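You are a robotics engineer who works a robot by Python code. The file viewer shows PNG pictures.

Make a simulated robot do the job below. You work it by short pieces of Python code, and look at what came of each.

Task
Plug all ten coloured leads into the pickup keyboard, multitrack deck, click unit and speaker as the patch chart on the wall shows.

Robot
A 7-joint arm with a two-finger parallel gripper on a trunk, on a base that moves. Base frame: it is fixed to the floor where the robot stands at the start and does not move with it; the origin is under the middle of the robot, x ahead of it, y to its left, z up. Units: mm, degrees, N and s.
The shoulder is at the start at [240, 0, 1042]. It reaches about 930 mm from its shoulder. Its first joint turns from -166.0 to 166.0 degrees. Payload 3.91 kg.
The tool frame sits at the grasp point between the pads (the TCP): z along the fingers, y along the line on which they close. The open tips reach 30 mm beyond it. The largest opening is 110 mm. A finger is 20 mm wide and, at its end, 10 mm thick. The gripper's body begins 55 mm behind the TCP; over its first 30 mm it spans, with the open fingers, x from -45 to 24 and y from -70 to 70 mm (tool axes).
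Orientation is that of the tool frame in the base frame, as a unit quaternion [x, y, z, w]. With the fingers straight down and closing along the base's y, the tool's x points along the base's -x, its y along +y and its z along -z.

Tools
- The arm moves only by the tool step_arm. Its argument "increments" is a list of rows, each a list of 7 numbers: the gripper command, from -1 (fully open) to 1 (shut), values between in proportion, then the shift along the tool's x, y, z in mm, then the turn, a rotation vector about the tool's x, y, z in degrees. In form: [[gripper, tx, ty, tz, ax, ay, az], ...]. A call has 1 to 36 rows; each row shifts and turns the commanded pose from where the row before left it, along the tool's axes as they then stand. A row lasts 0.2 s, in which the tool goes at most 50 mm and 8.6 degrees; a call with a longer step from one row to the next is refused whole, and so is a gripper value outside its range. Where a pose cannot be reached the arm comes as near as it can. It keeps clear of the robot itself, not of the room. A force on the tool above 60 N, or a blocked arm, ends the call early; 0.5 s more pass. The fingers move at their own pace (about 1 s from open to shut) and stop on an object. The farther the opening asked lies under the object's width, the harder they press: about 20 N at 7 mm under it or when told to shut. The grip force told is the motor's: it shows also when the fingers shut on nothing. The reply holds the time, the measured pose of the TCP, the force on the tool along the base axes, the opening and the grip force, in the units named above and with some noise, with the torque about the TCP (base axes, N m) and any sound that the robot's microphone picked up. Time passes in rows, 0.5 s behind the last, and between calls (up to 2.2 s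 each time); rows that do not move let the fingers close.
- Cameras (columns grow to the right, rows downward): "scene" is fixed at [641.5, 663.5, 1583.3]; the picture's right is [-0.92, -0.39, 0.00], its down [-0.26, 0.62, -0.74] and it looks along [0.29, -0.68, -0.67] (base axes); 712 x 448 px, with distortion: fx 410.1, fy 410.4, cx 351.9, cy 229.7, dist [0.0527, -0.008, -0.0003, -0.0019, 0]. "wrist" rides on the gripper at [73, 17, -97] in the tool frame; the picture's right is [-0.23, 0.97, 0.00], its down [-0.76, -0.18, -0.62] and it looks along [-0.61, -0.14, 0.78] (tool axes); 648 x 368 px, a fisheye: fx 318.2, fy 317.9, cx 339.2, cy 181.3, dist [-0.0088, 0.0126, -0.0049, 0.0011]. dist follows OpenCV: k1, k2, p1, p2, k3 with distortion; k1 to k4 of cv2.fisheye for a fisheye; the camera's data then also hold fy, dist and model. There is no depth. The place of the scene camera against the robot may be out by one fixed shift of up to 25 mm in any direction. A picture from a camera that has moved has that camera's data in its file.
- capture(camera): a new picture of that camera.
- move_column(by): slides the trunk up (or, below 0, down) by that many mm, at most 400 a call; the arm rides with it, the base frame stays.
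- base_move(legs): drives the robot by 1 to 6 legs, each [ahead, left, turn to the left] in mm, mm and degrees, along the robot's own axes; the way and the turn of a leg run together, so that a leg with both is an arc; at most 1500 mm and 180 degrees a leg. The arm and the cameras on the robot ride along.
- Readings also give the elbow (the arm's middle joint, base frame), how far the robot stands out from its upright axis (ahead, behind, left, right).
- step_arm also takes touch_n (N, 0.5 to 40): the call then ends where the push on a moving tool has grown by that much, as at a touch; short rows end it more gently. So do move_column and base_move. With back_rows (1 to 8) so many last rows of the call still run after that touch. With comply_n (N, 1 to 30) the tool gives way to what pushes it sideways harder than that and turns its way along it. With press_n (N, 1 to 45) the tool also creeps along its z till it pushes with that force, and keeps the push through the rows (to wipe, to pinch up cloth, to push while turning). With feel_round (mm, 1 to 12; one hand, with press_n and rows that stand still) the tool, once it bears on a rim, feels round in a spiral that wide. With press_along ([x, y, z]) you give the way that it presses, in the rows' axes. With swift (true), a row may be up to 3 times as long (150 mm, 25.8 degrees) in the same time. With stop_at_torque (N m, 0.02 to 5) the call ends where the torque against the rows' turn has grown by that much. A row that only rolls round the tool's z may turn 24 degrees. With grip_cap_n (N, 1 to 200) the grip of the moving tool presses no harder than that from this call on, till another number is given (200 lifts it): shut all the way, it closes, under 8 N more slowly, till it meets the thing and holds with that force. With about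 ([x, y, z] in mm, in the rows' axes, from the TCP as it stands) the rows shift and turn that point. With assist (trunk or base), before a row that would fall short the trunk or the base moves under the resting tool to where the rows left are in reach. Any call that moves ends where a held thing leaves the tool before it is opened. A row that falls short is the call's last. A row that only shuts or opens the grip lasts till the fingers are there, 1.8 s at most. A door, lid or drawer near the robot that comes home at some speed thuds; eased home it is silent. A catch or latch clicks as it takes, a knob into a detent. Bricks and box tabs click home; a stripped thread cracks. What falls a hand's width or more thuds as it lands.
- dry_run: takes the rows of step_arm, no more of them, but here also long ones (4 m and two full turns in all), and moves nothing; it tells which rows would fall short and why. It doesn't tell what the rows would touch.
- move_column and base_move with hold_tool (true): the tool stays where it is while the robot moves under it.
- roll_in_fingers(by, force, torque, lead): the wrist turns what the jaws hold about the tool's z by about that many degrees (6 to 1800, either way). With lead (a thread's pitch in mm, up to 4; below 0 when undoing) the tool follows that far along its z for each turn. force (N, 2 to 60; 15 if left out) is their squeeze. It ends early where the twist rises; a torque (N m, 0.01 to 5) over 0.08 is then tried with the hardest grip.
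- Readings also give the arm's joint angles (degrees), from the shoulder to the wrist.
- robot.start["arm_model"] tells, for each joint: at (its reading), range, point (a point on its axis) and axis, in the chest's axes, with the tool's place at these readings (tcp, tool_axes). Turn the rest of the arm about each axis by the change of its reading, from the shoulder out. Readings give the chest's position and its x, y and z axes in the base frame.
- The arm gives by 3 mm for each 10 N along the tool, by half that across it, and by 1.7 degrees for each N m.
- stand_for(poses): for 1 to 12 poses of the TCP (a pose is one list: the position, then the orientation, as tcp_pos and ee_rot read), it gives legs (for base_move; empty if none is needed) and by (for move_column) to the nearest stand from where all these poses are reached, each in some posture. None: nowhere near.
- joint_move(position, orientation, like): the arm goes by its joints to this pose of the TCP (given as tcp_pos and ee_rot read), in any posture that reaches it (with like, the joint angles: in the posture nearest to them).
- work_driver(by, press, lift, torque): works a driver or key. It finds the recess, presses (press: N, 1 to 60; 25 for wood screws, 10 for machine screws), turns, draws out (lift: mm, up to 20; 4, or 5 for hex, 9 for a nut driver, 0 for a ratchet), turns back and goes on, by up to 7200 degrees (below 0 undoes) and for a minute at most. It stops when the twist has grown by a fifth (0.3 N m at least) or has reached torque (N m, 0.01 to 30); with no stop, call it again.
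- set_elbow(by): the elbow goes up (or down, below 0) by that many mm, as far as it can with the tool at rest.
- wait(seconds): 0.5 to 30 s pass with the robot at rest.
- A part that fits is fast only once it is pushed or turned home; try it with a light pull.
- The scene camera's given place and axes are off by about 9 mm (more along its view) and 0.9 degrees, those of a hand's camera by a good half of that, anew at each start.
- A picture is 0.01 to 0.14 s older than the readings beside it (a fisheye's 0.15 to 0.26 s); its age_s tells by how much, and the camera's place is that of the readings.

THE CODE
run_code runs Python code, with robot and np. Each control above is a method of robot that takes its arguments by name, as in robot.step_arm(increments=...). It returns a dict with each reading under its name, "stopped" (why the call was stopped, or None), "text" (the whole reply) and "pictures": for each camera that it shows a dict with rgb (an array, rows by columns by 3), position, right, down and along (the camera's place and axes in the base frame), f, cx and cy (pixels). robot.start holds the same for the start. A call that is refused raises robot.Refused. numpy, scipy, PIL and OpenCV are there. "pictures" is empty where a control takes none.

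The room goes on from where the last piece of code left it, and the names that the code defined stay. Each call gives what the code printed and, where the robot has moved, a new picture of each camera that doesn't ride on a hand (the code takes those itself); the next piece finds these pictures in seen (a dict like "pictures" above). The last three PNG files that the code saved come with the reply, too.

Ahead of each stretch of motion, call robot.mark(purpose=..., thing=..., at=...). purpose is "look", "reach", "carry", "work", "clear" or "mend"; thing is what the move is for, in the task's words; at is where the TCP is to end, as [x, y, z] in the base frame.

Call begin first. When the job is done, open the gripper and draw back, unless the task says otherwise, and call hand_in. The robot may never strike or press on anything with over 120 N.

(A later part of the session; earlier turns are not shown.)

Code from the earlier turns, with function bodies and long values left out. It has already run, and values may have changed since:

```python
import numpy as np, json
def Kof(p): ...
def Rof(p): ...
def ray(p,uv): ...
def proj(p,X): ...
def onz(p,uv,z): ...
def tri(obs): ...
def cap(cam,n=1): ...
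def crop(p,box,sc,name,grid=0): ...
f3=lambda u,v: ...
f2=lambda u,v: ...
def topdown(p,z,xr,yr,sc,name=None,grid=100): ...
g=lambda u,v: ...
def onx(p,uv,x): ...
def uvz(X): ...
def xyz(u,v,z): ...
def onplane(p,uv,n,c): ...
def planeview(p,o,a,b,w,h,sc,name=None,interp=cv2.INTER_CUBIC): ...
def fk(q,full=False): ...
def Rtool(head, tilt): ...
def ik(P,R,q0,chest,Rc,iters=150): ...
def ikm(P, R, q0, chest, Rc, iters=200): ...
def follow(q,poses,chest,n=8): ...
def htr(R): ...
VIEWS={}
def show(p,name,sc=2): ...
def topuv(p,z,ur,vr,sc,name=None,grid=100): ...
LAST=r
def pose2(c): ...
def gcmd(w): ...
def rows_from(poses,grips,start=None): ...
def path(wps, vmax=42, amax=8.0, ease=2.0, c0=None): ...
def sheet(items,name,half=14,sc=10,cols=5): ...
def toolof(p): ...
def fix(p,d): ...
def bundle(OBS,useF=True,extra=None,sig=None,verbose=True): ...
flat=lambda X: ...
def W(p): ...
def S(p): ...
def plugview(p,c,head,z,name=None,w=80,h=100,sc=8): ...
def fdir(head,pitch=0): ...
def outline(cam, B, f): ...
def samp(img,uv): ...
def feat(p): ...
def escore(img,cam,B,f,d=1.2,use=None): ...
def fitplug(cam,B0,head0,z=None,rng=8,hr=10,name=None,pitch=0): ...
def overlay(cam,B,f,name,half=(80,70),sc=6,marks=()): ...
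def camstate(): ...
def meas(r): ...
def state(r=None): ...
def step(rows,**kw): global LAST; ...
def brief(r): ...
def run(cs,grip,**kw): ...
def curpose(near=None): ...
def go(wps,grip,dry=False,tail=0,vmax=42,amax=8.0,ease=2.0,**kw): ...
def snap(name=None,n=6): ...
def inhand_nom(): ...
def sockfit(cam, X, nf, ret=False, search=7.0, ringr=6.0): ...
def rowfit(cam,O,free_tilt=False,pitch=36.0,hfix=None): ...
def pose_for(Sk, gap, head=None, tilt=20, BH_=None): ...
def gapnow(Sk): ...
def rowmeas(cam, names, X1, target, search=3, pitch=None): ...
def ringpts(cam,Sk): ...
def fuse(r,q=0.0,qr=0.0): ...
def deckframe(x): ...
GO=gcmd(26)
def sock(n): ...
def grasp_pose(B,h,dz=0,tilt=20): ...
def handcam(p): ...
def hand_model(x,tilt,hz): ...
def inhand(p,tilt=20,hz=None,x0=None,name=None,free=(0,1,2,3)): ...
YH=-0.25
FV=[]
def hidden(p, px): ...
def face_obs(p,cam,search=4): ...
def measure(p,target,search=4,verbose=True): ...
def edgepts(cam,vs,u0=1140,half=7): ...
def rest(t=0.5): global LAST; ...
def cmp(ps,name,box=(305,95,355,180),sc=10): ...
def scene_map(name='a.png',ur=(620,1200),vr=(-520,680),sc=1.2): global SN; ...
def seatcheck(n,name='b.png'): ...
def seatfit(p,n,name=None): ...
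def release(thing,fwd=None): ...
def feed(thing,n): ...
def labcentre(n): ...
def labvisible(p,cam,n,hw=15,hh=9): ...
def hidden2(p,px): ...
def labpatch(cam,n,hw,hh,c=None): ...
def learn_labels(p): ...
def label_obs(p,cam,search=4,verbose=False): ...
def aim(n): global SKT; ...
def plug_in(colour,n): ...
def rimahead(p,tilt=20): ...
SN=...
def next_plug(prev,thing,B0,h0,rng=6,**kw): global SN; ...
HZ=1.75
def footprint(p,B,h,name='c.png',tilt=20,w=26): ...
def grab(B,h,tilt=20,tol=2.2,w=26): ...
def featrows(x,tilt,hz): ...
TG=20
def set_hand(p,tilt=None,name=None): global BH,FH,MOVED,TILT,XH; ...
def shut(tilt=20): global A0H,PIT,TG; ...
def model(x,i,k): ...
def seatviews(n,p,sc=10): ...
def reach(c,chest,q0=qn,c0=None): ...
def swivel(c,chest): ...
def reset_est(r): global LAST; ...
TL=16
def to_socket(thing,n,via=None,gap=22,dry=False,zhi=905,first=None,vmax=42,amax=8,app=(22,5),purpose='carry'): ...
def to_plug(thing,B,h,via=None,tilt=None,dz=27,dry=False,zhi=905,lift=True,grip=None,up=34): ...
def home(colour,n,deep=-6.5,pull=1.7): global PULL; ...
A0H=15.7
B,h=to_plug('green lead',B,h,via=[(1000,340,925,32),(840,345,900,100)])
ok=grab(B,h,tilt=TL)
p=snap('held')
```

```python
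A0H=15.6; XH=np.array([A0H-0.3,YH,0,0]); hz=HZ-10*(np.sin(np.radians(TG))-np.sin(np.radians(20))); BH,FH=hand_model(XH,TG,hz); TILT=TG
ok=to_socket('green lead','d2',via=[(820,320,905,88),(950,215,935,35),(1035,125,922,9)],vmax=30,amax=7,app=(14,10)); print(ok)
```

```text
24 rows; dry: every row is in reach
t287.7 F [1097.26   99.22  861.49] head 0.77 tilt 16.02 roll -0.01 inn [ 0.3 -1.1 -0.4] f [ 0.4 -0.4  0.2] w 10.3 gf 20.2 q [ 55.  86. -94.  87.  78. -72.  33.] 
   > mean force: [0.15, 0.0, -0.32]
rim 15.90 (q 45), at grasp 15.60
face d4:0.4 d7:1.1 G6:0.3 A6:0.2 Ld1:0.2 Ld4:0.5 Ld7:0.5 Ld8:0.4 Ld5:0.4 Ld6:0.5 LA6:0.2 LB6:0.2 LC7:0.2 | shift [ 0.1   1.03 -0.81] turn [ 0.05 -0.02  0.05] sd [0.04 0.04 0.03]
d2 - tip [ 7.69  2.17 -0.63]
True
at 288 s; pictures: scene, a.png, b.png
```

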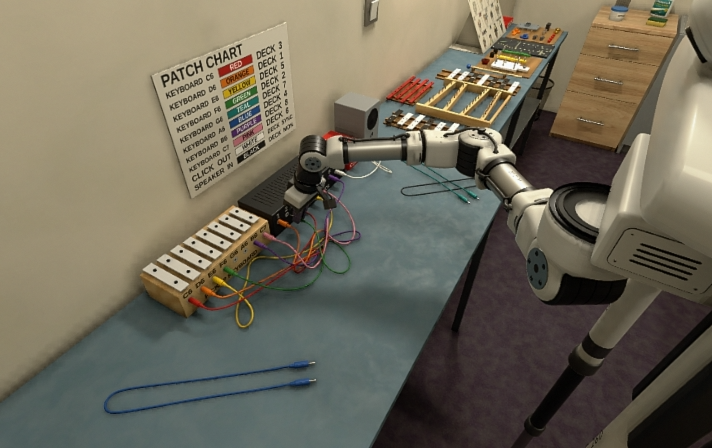

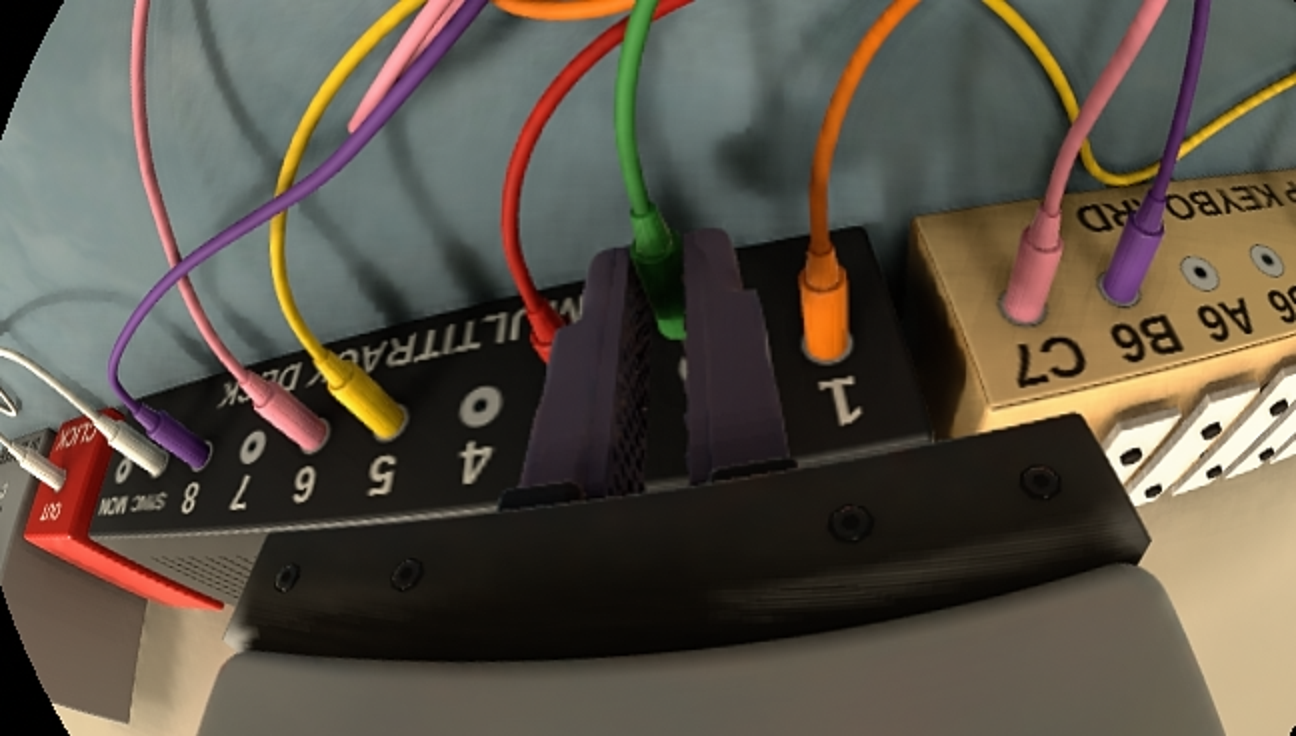

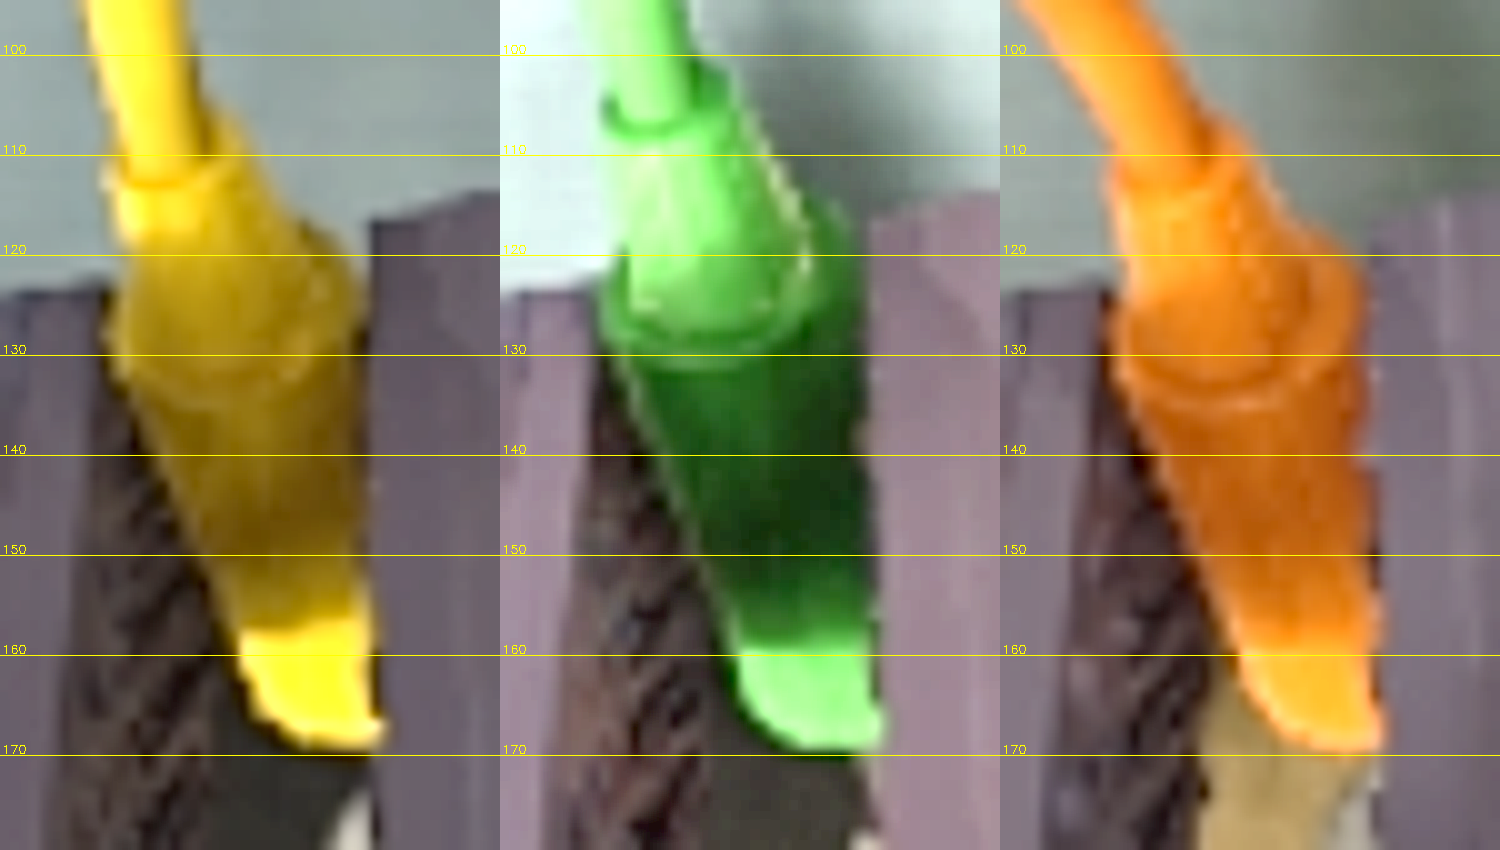

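```python
PIT=0.7; set_hand(FV[-1]); print(TILT)
plug_in('green','d2')
```

```text
rim 15.90 (q 45), at grasp 15.60
15.3
t289.4 F [1108.96  101.23  861.45] head 0.95 tilt 15.30 roll 0.00 inn [ 0.1 -0.3  1. ] f [-2.1 -1.2  0.6] w 10.3 gf 19.6 q [ 53.  87. -94.  83.  80. -72.  32.] 
gap 10.0
t292.5 F [1117.04  101.34  861.04] head 1.01 tilt 15.32 roll 0.01 inn [-1.2 -1.  -0.2] f [5.5 0.1 0.8] w 10.3 gf 20.0 q [ 52.  87. -94.  81.  80. -72.  30.] 
   > mean force: [4.7, -0.27, 0.89]
   > heard: snap
socket - barrel front [ 0.2   0.13 -0.42] sd [0.04 0.04 0.03]
pull 4.7
SEATED green d2
at 293 s; pictures: scene, b.png
```

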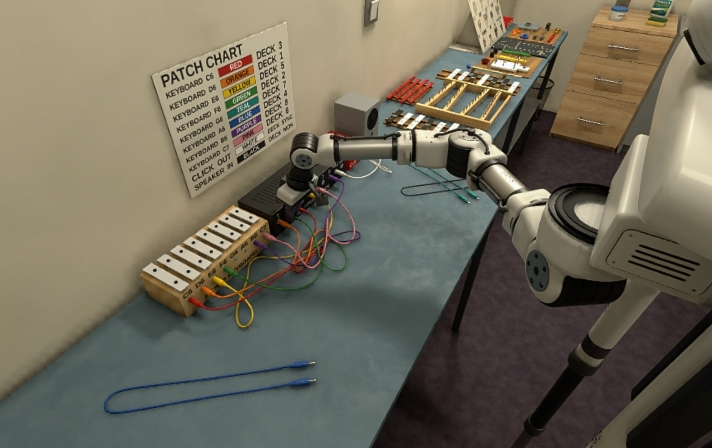

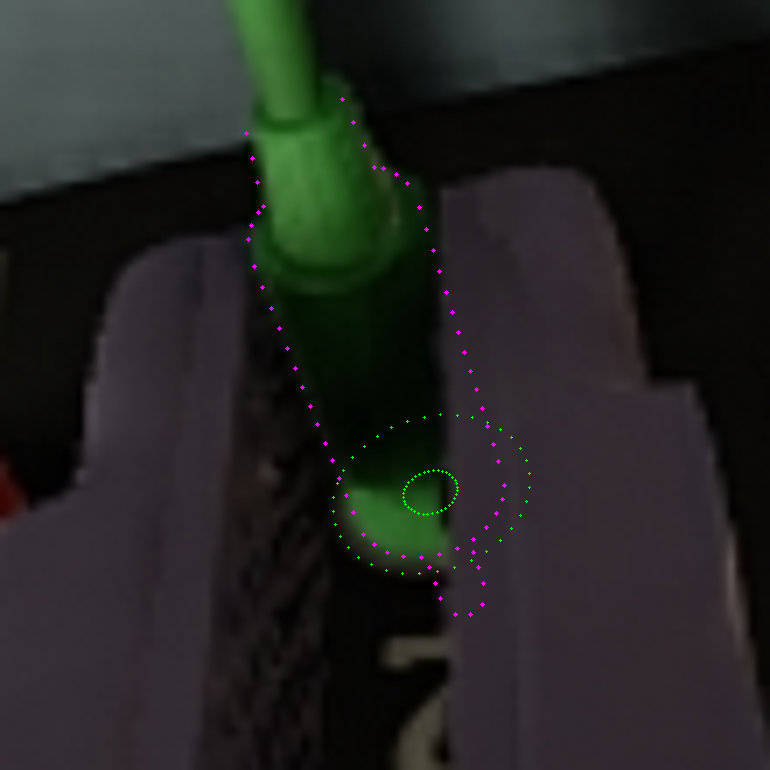

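```python
scene_map('a.png')
B,h=fitplug(SN,(828,405),217,rng=8,name='b.png')
B2,h2=fitplug(SN,(803,433),217,rng=8,name='c.png')
via=[(1020,170,935,42),(900,335,920,150)]
to_plug('blue lead',B,h,via=via,dry=True)
to_plug('blue lead',B2,h2,via=via,dry=True)
chest=np.array(LAST['chest']['position']) if 'chest' in LAST else None
print([k for k in LAST.keys()])
```

```text
plug front [832.57 410.46 826.6 ] head 222.7 score 6.50
plug front [808.09 439.65 826.6 ] head 222.1 score 6.30
31 rows; dry: every row is in reach
31 rows; dry: every row is in reach
['stopped', 'text', 'time', 'tcp_pos', 'ee_rot', 'wrist_force', 'mean force', 'torque', 'width', 'finger_force', 'joint angles', 'elbow', "joints allow a turn about the tool's z of", 'trunk travel left (down, up)', 'robot x, y, heading', 'stands out', 'chest position', 'chest axes', 'heard', 'pictures']
at 293 s; pictures: scene, a.png, b.png, c.png
```

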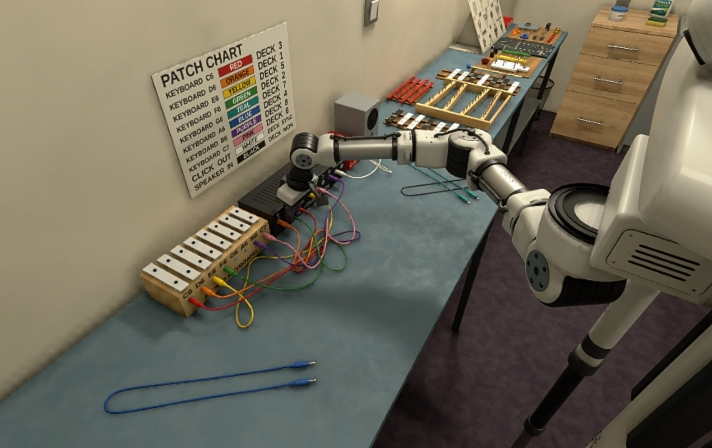

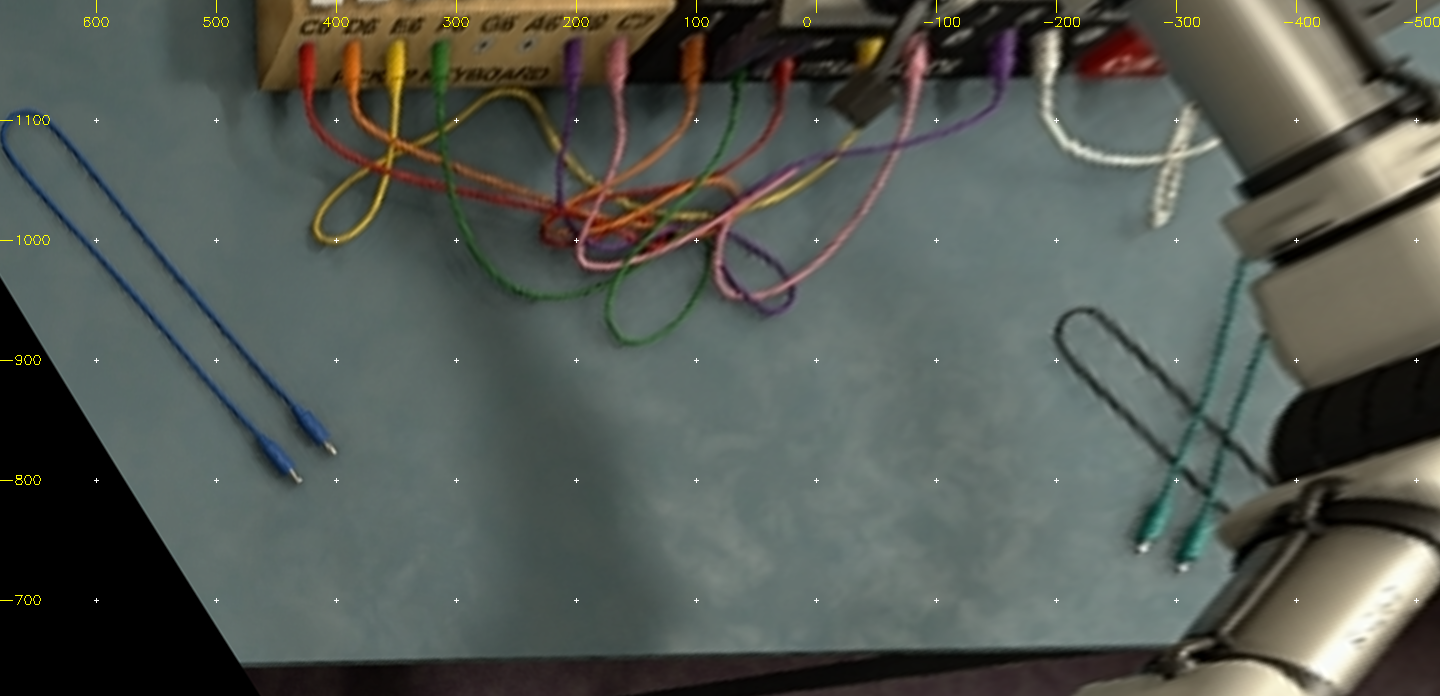

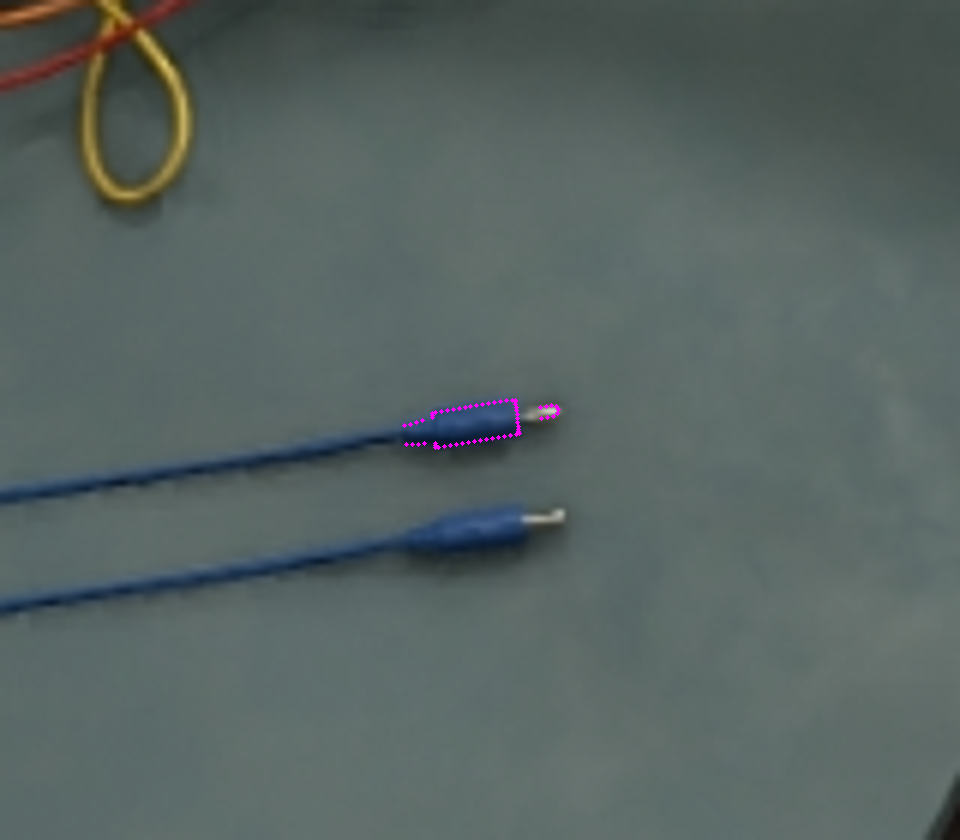

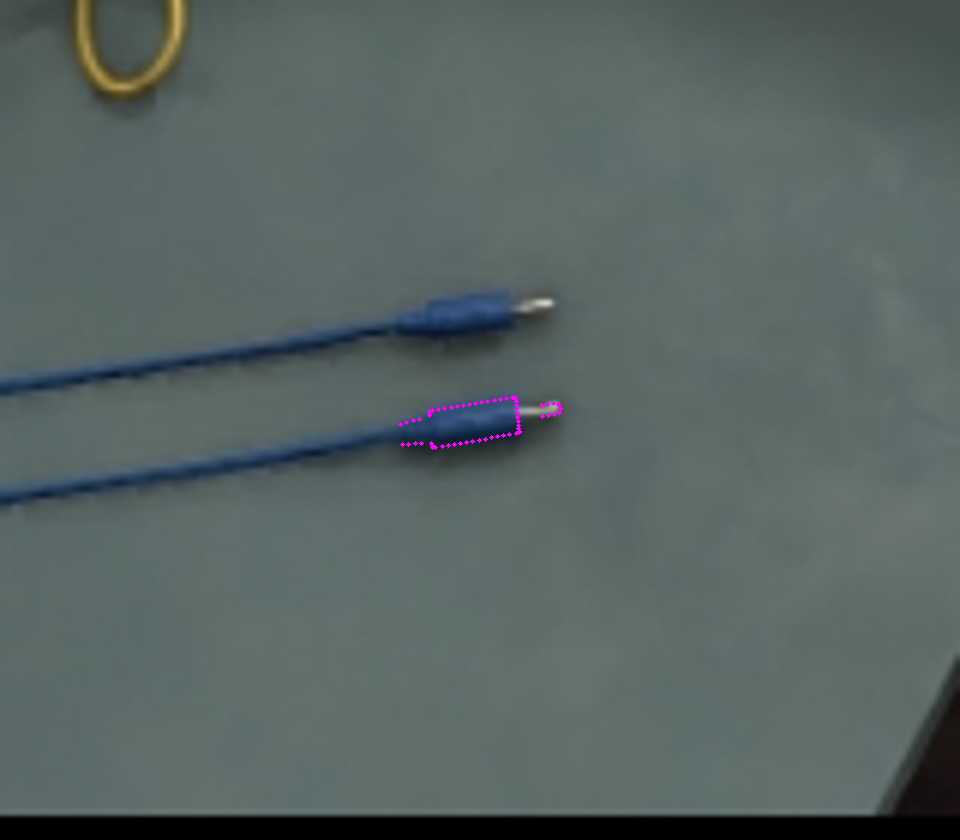

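```python
release('green lead')
B,h=to_plug('blue lead',B,h,via=via)
print(curpose())
```

```text
t293.2 F [1118.63  101.04  860.83] head 1.13 tilt 15.22 roll 0.13 inn [-0.8 -1.3 -0.6] f [-0.2 -0.4 -0.1] w 25.7 gf 0.1 q [ 52.  86. -94.  80.  80. -72.  29.] 
31 rows; dry: every row is in reach
t300.1 F [842.14 421.23 850.25] head -137.38 tilt 16.02 roll -0.00 inn [-2.   0.5  0.4] f [ 0.5 -0.   0.6] w 25.7 gf 0.1 q [  22.   84.  -95.  106.   94.  -99. -138.] 
   > mean force: [0.31, 0.24, -0.01]
plug front [833.79 410.6  826.6 ] head 220.6 score 5.81
[842.14 421.23 850.25 222.62  16.02]
at 300 s; pictures: scene, a.png, b.png, c.png
```

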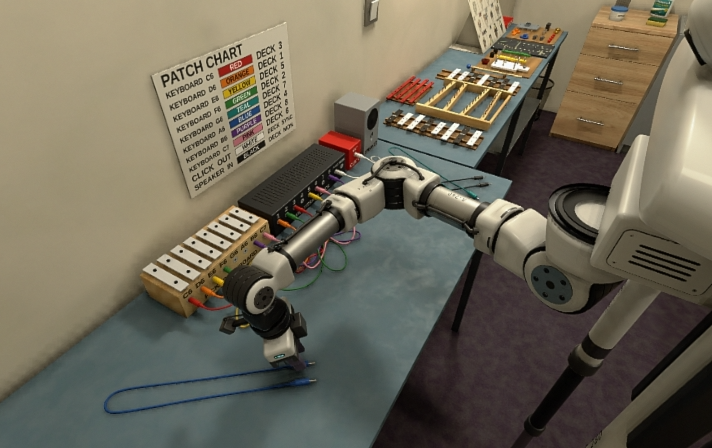

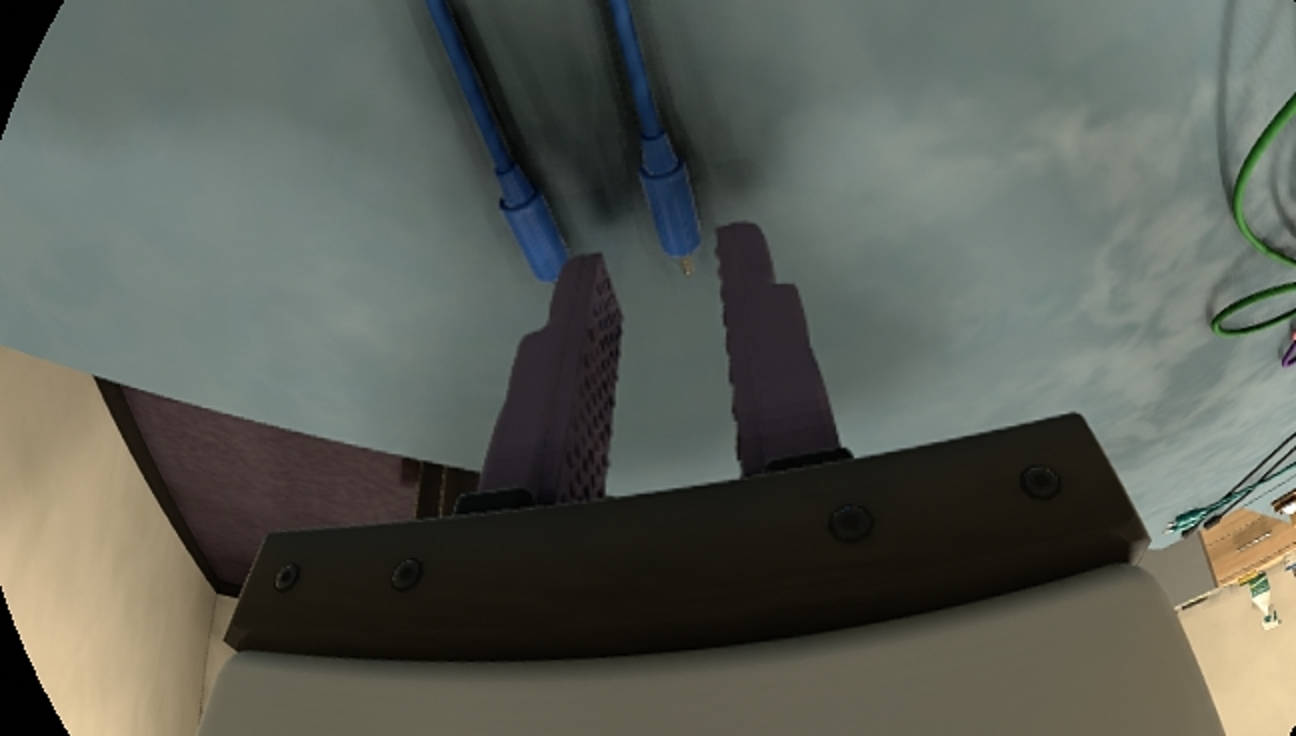

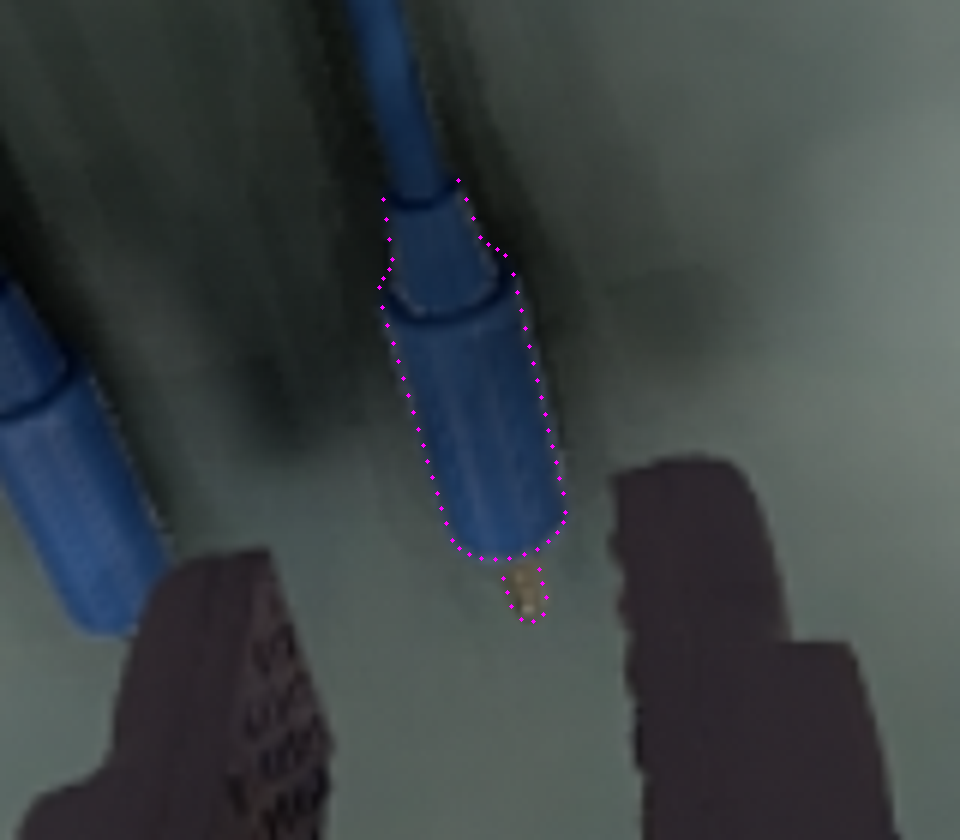

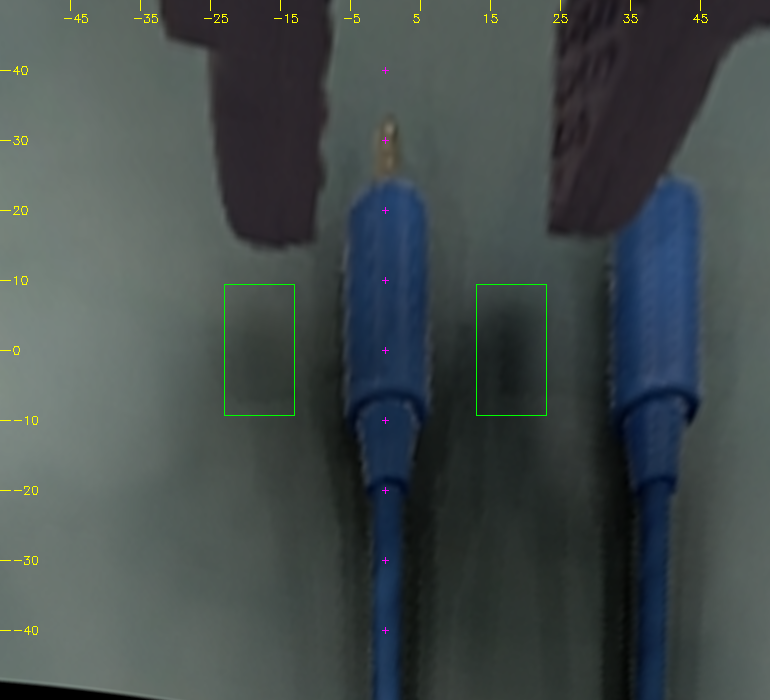

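```python
def shut(tilt=20):
    global TG,PIT,A0H
    r=step([[1,0,0,0,0,0,0]]*2); brief(r); TG=tilt; PIT=0.0
    p=snap('held'); A0H,q=rimahead(p,tilt); set_hand(p); overlay(handcam(p),BH,FH,'c.png',half=(50,45),sc=6)
    return 9<r['width']<12.5 and abs(A0H-16.3)<3
ok=grab(B,h,tilt=TL); print(ok,A0H)
cmp([FV[-3],FV[-1],VIEWS['held']],'b.png')
```

```text
t302.7 F [845.35 420.44 823.14] head -139.31 tilt 16.04 roll -0.02 inn [-0.1 -0.2  0. ] f [0.2 0.1 0.4] w 25.7 gf 0.0 q [  22.   82.  -97.  104.   91.  -97. -137.] STOP
   > stopped in row 10: the force on the tool changed by as much as was asked; the commanded pose now lies on the row's line, as far along as the tool got
t303.6 F [845.33 420.38 823.14] head -139.27 tilt 16.06 roll -0.03 inn [-0.1 -0.2  0. ] f [ 0.3 -0.8  0.4] w 10.7 gf 19.8 q [  22.   82.  -97.  104.   91.  -97. -137.] 
   > mean force: [0.18, 0.01, 0.19]
rim 15.90 (q 14), at grasp 15.90
True 15.90000000000007
at 304 s; pictures: scene, c.png, b.png
```

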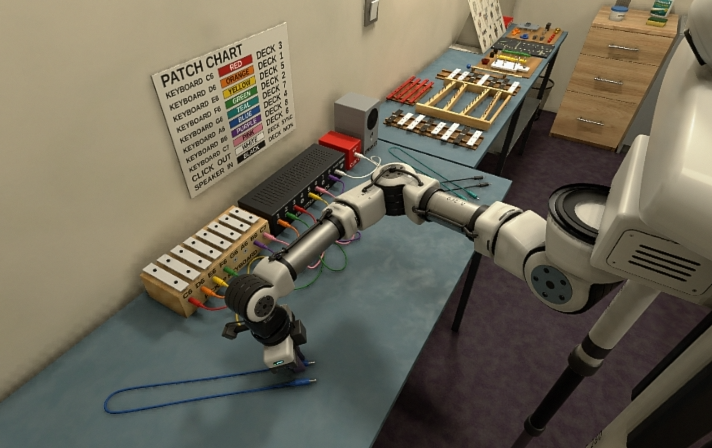

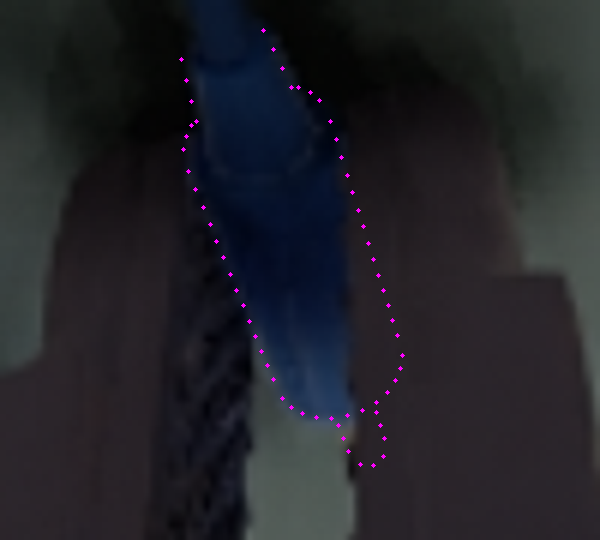

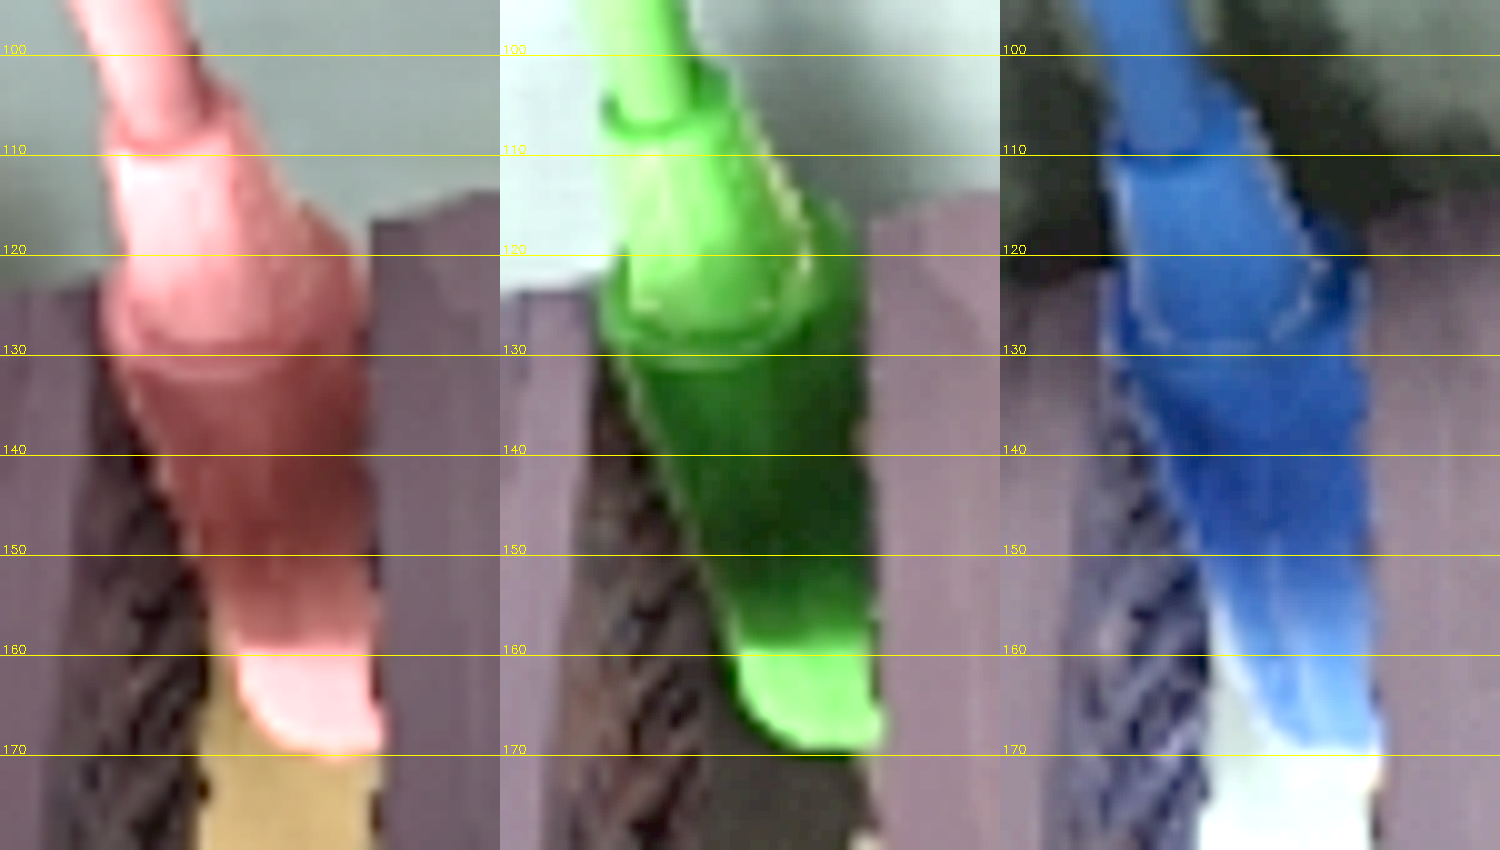

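```python
ok=to_socket('blue lead','A6',via=[(855,385,920,170),(925,320,955,92),(1030,275,928,22)],vmax=30,amax=7.5,app=(14,10)); print(ok)
```

```text
33 rows; dry: every row is in reach
t311.5 F [1093.79  265.24  861.86] head 1.03 tilt 16.01 roll 0.04 inn [-0.1  0.3  0.2] f [0.8 0.2 0.3] w 10.7 gf 20.2 q [ 40.  88. -96.  90.  76. -74.  52.] 
rim 15.95 (q 13), at grasp 15.90
face d4:0.4 G6:0.7 Ld1:0.6 Ld2:0.5 Ld3:0.3 LC6:0.3 LD6:0.2 LG6:0.1 LC7:0.3 LF6:0.5 LE6:0.4 | shift [-1.25  1.08  0.29] turn [-0.04  0.02  0.33] sd [0.06 0.03 0.04]
A6 - tip [6.76 1.06 0.2 ]
True
at 312 s; pictures: scene, a.png, b.png
```

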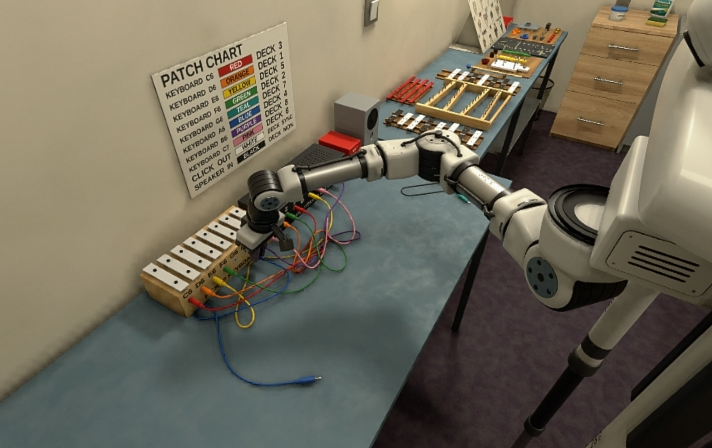

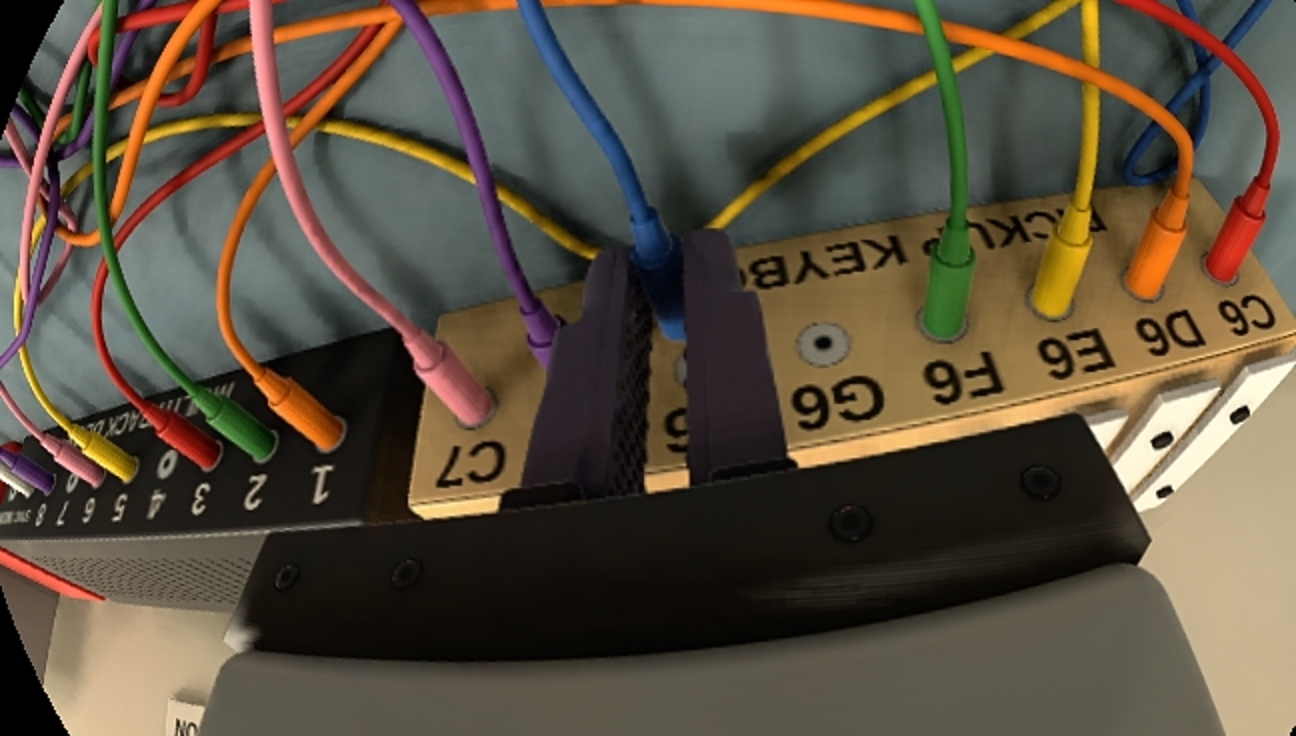

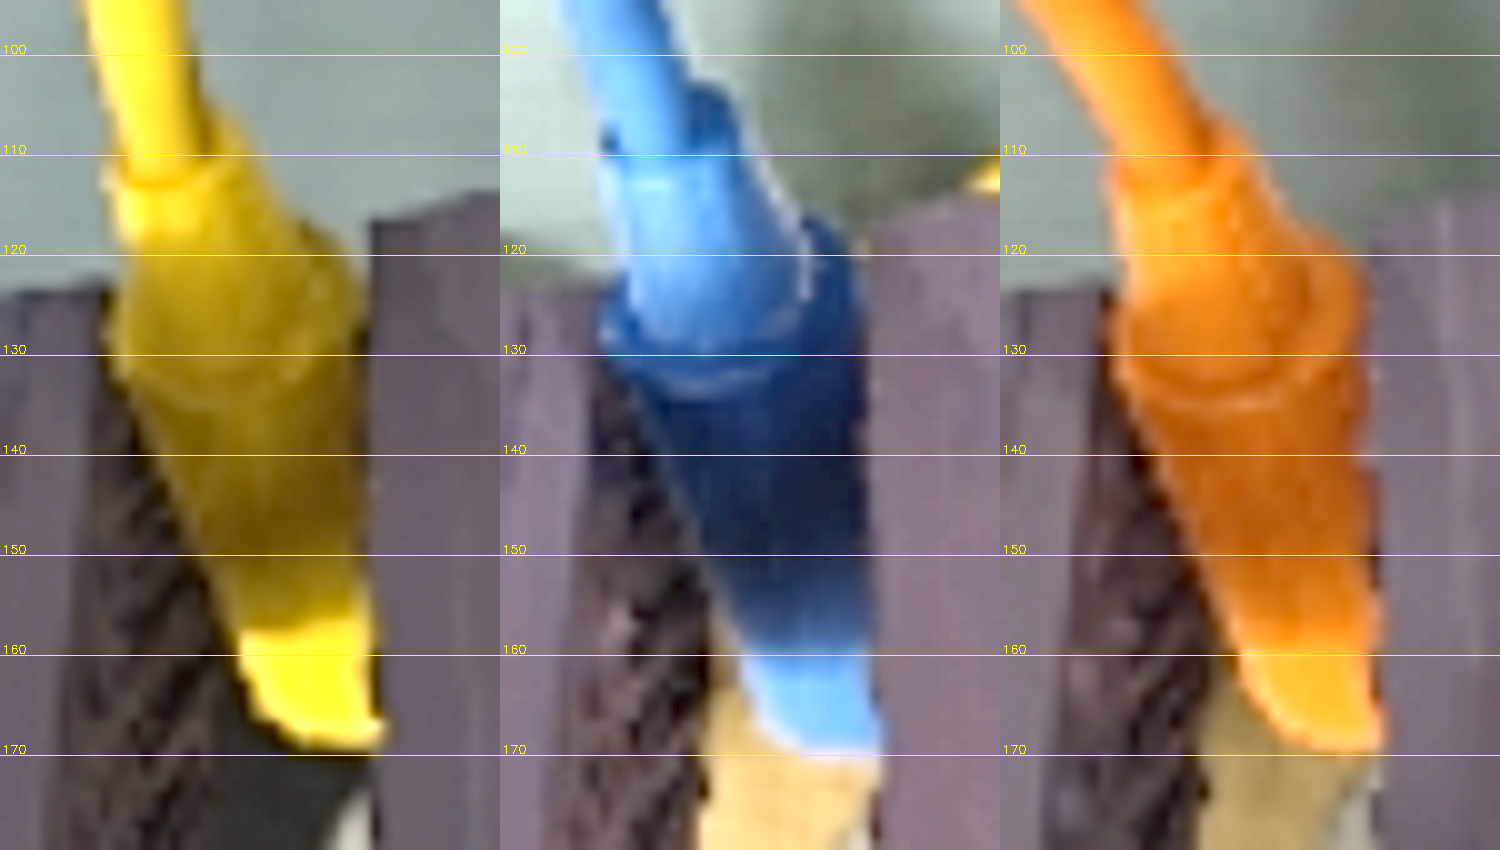

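```python
plug_in('blue','A6')
scene_map('a.png')
```

```text
t313.0 F [1104.45  266.33  862.07] head 1.00 tilt 15.98 roll -0.00 inn [-0.4 -0.3  0. ] f [-1.6 -2.4 -2.1] w 10.7 gf 19.7 q [ 38.  88. -95.  87.  76. -74.  50.] 
gap 10.1
t316.2 F [1112.81  266.42  862.05] head 1.00 tilt 16.00 roll 0.00 inn [-0.3 -0.8 -0.1] f [ 4.  -1.1 -2.3] w 10.7 gf 20.2 q [ 37.  88. -96.  85.  76. -73.  49.] 
   > mean force: [2.74, -1.11, -2.33]
   > heard: snap
socket - barrel front [ 0.29  0.04 -0.23] sd [0.07 0.03 0.04]
pull 2.9
SEATED blue A6
at 316 s; pictures: scene, b.png, a.png
```

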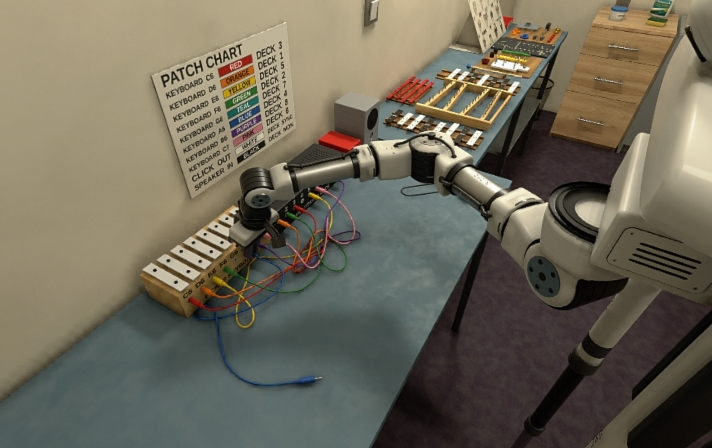

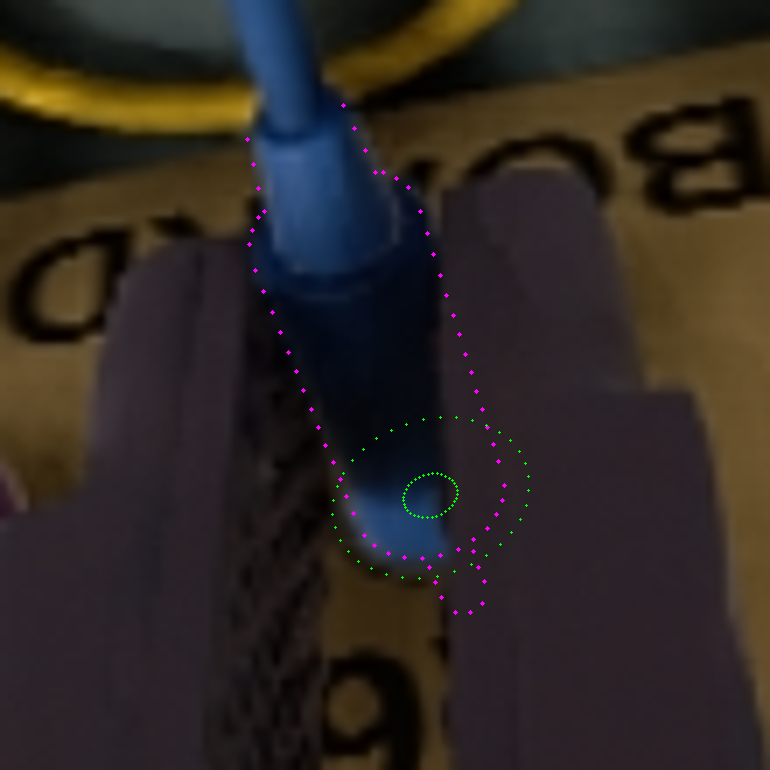

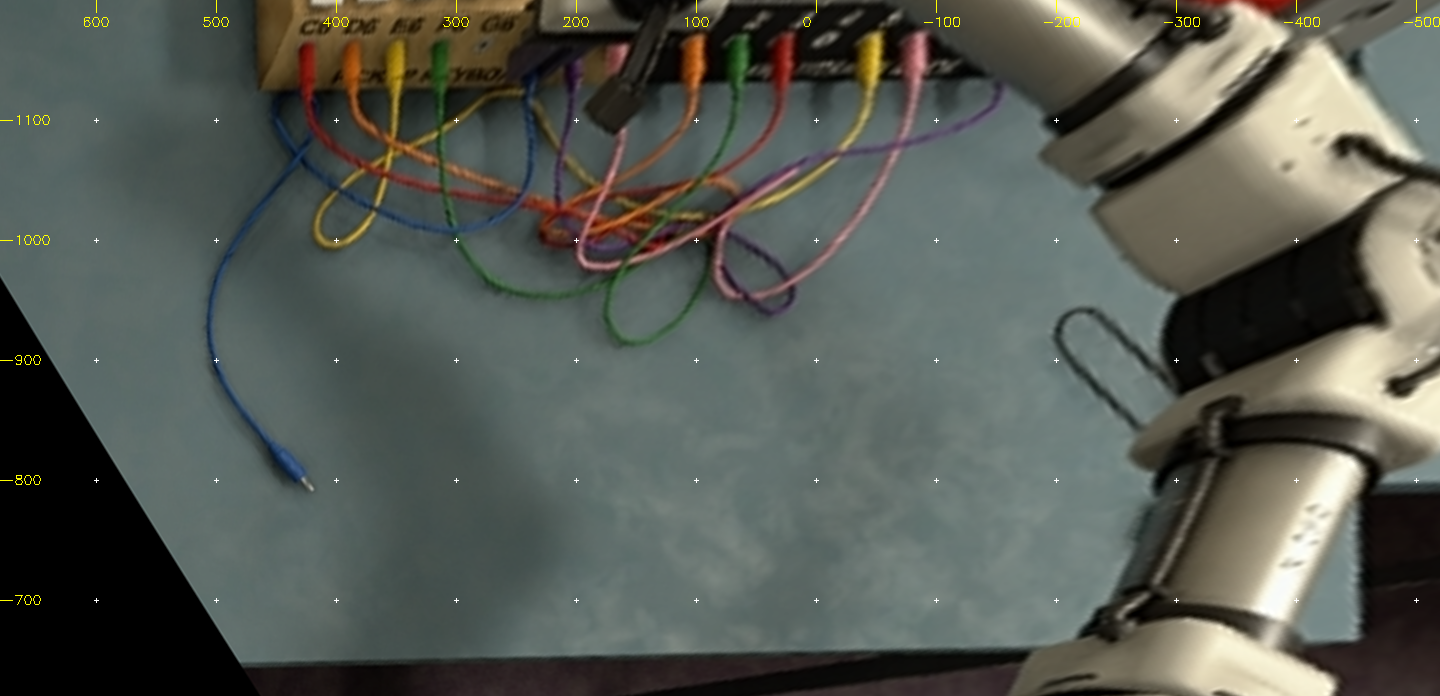

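```python
B,h=fitplug(SN,(801,431),223,rng=8,name='b.png')
via=[(1020,295,935,45),(890,385,915,155)]
if to_plug('blue lead',B,h,via=via,dry=True) is None: pass
c0=curpose(); gp=grasp_pose(B,h,27,TL)
okd=go([c0+[-5,0,34,0,0]]+[np.r_[v_,TL] for v_ in via]+[gp,grasp_pose(B,h,-3,TL)],GO,dry=True)
if okd:
    release('blue lead')
    B,h=to_plug('blue lead',B,h,via=via)
```

```text
plug front [802.15 429.8  826.6 ] head 224.2 score 6.24
31 rows; dry: every row is in reach
32 rows; dry: every row is in reach
t317.1 F [1114.22  266.46  862.37] head 1.02 tilt 16.06 roll 0.05 inn [ 0.9 -0.   1.2] f [ 0.1 -0.1  0.7] w 25.7 gf 0.0 q [ 37.  88. -96.  85.  76. -73.  49.] 
31 rows; dry: every row is in reach
t324.0 F [813.58 439.66 850.09] head -135.63 tilt 16.08 roll 0.10 inn [ 0.5 -0.9  0.2] f [-0.7  0.5  0.3] w 25.7 gf 0.0 q [  20.   83.  -95.  109.   94.  -99. -134.] 
   > mean force: [0.12, 0.04, -0.47]
plug front [803.42 430.46 826.6 ] head 220.8 score 5.81
at 324 s; pictures: scene, a.png, b.png, c.png
```

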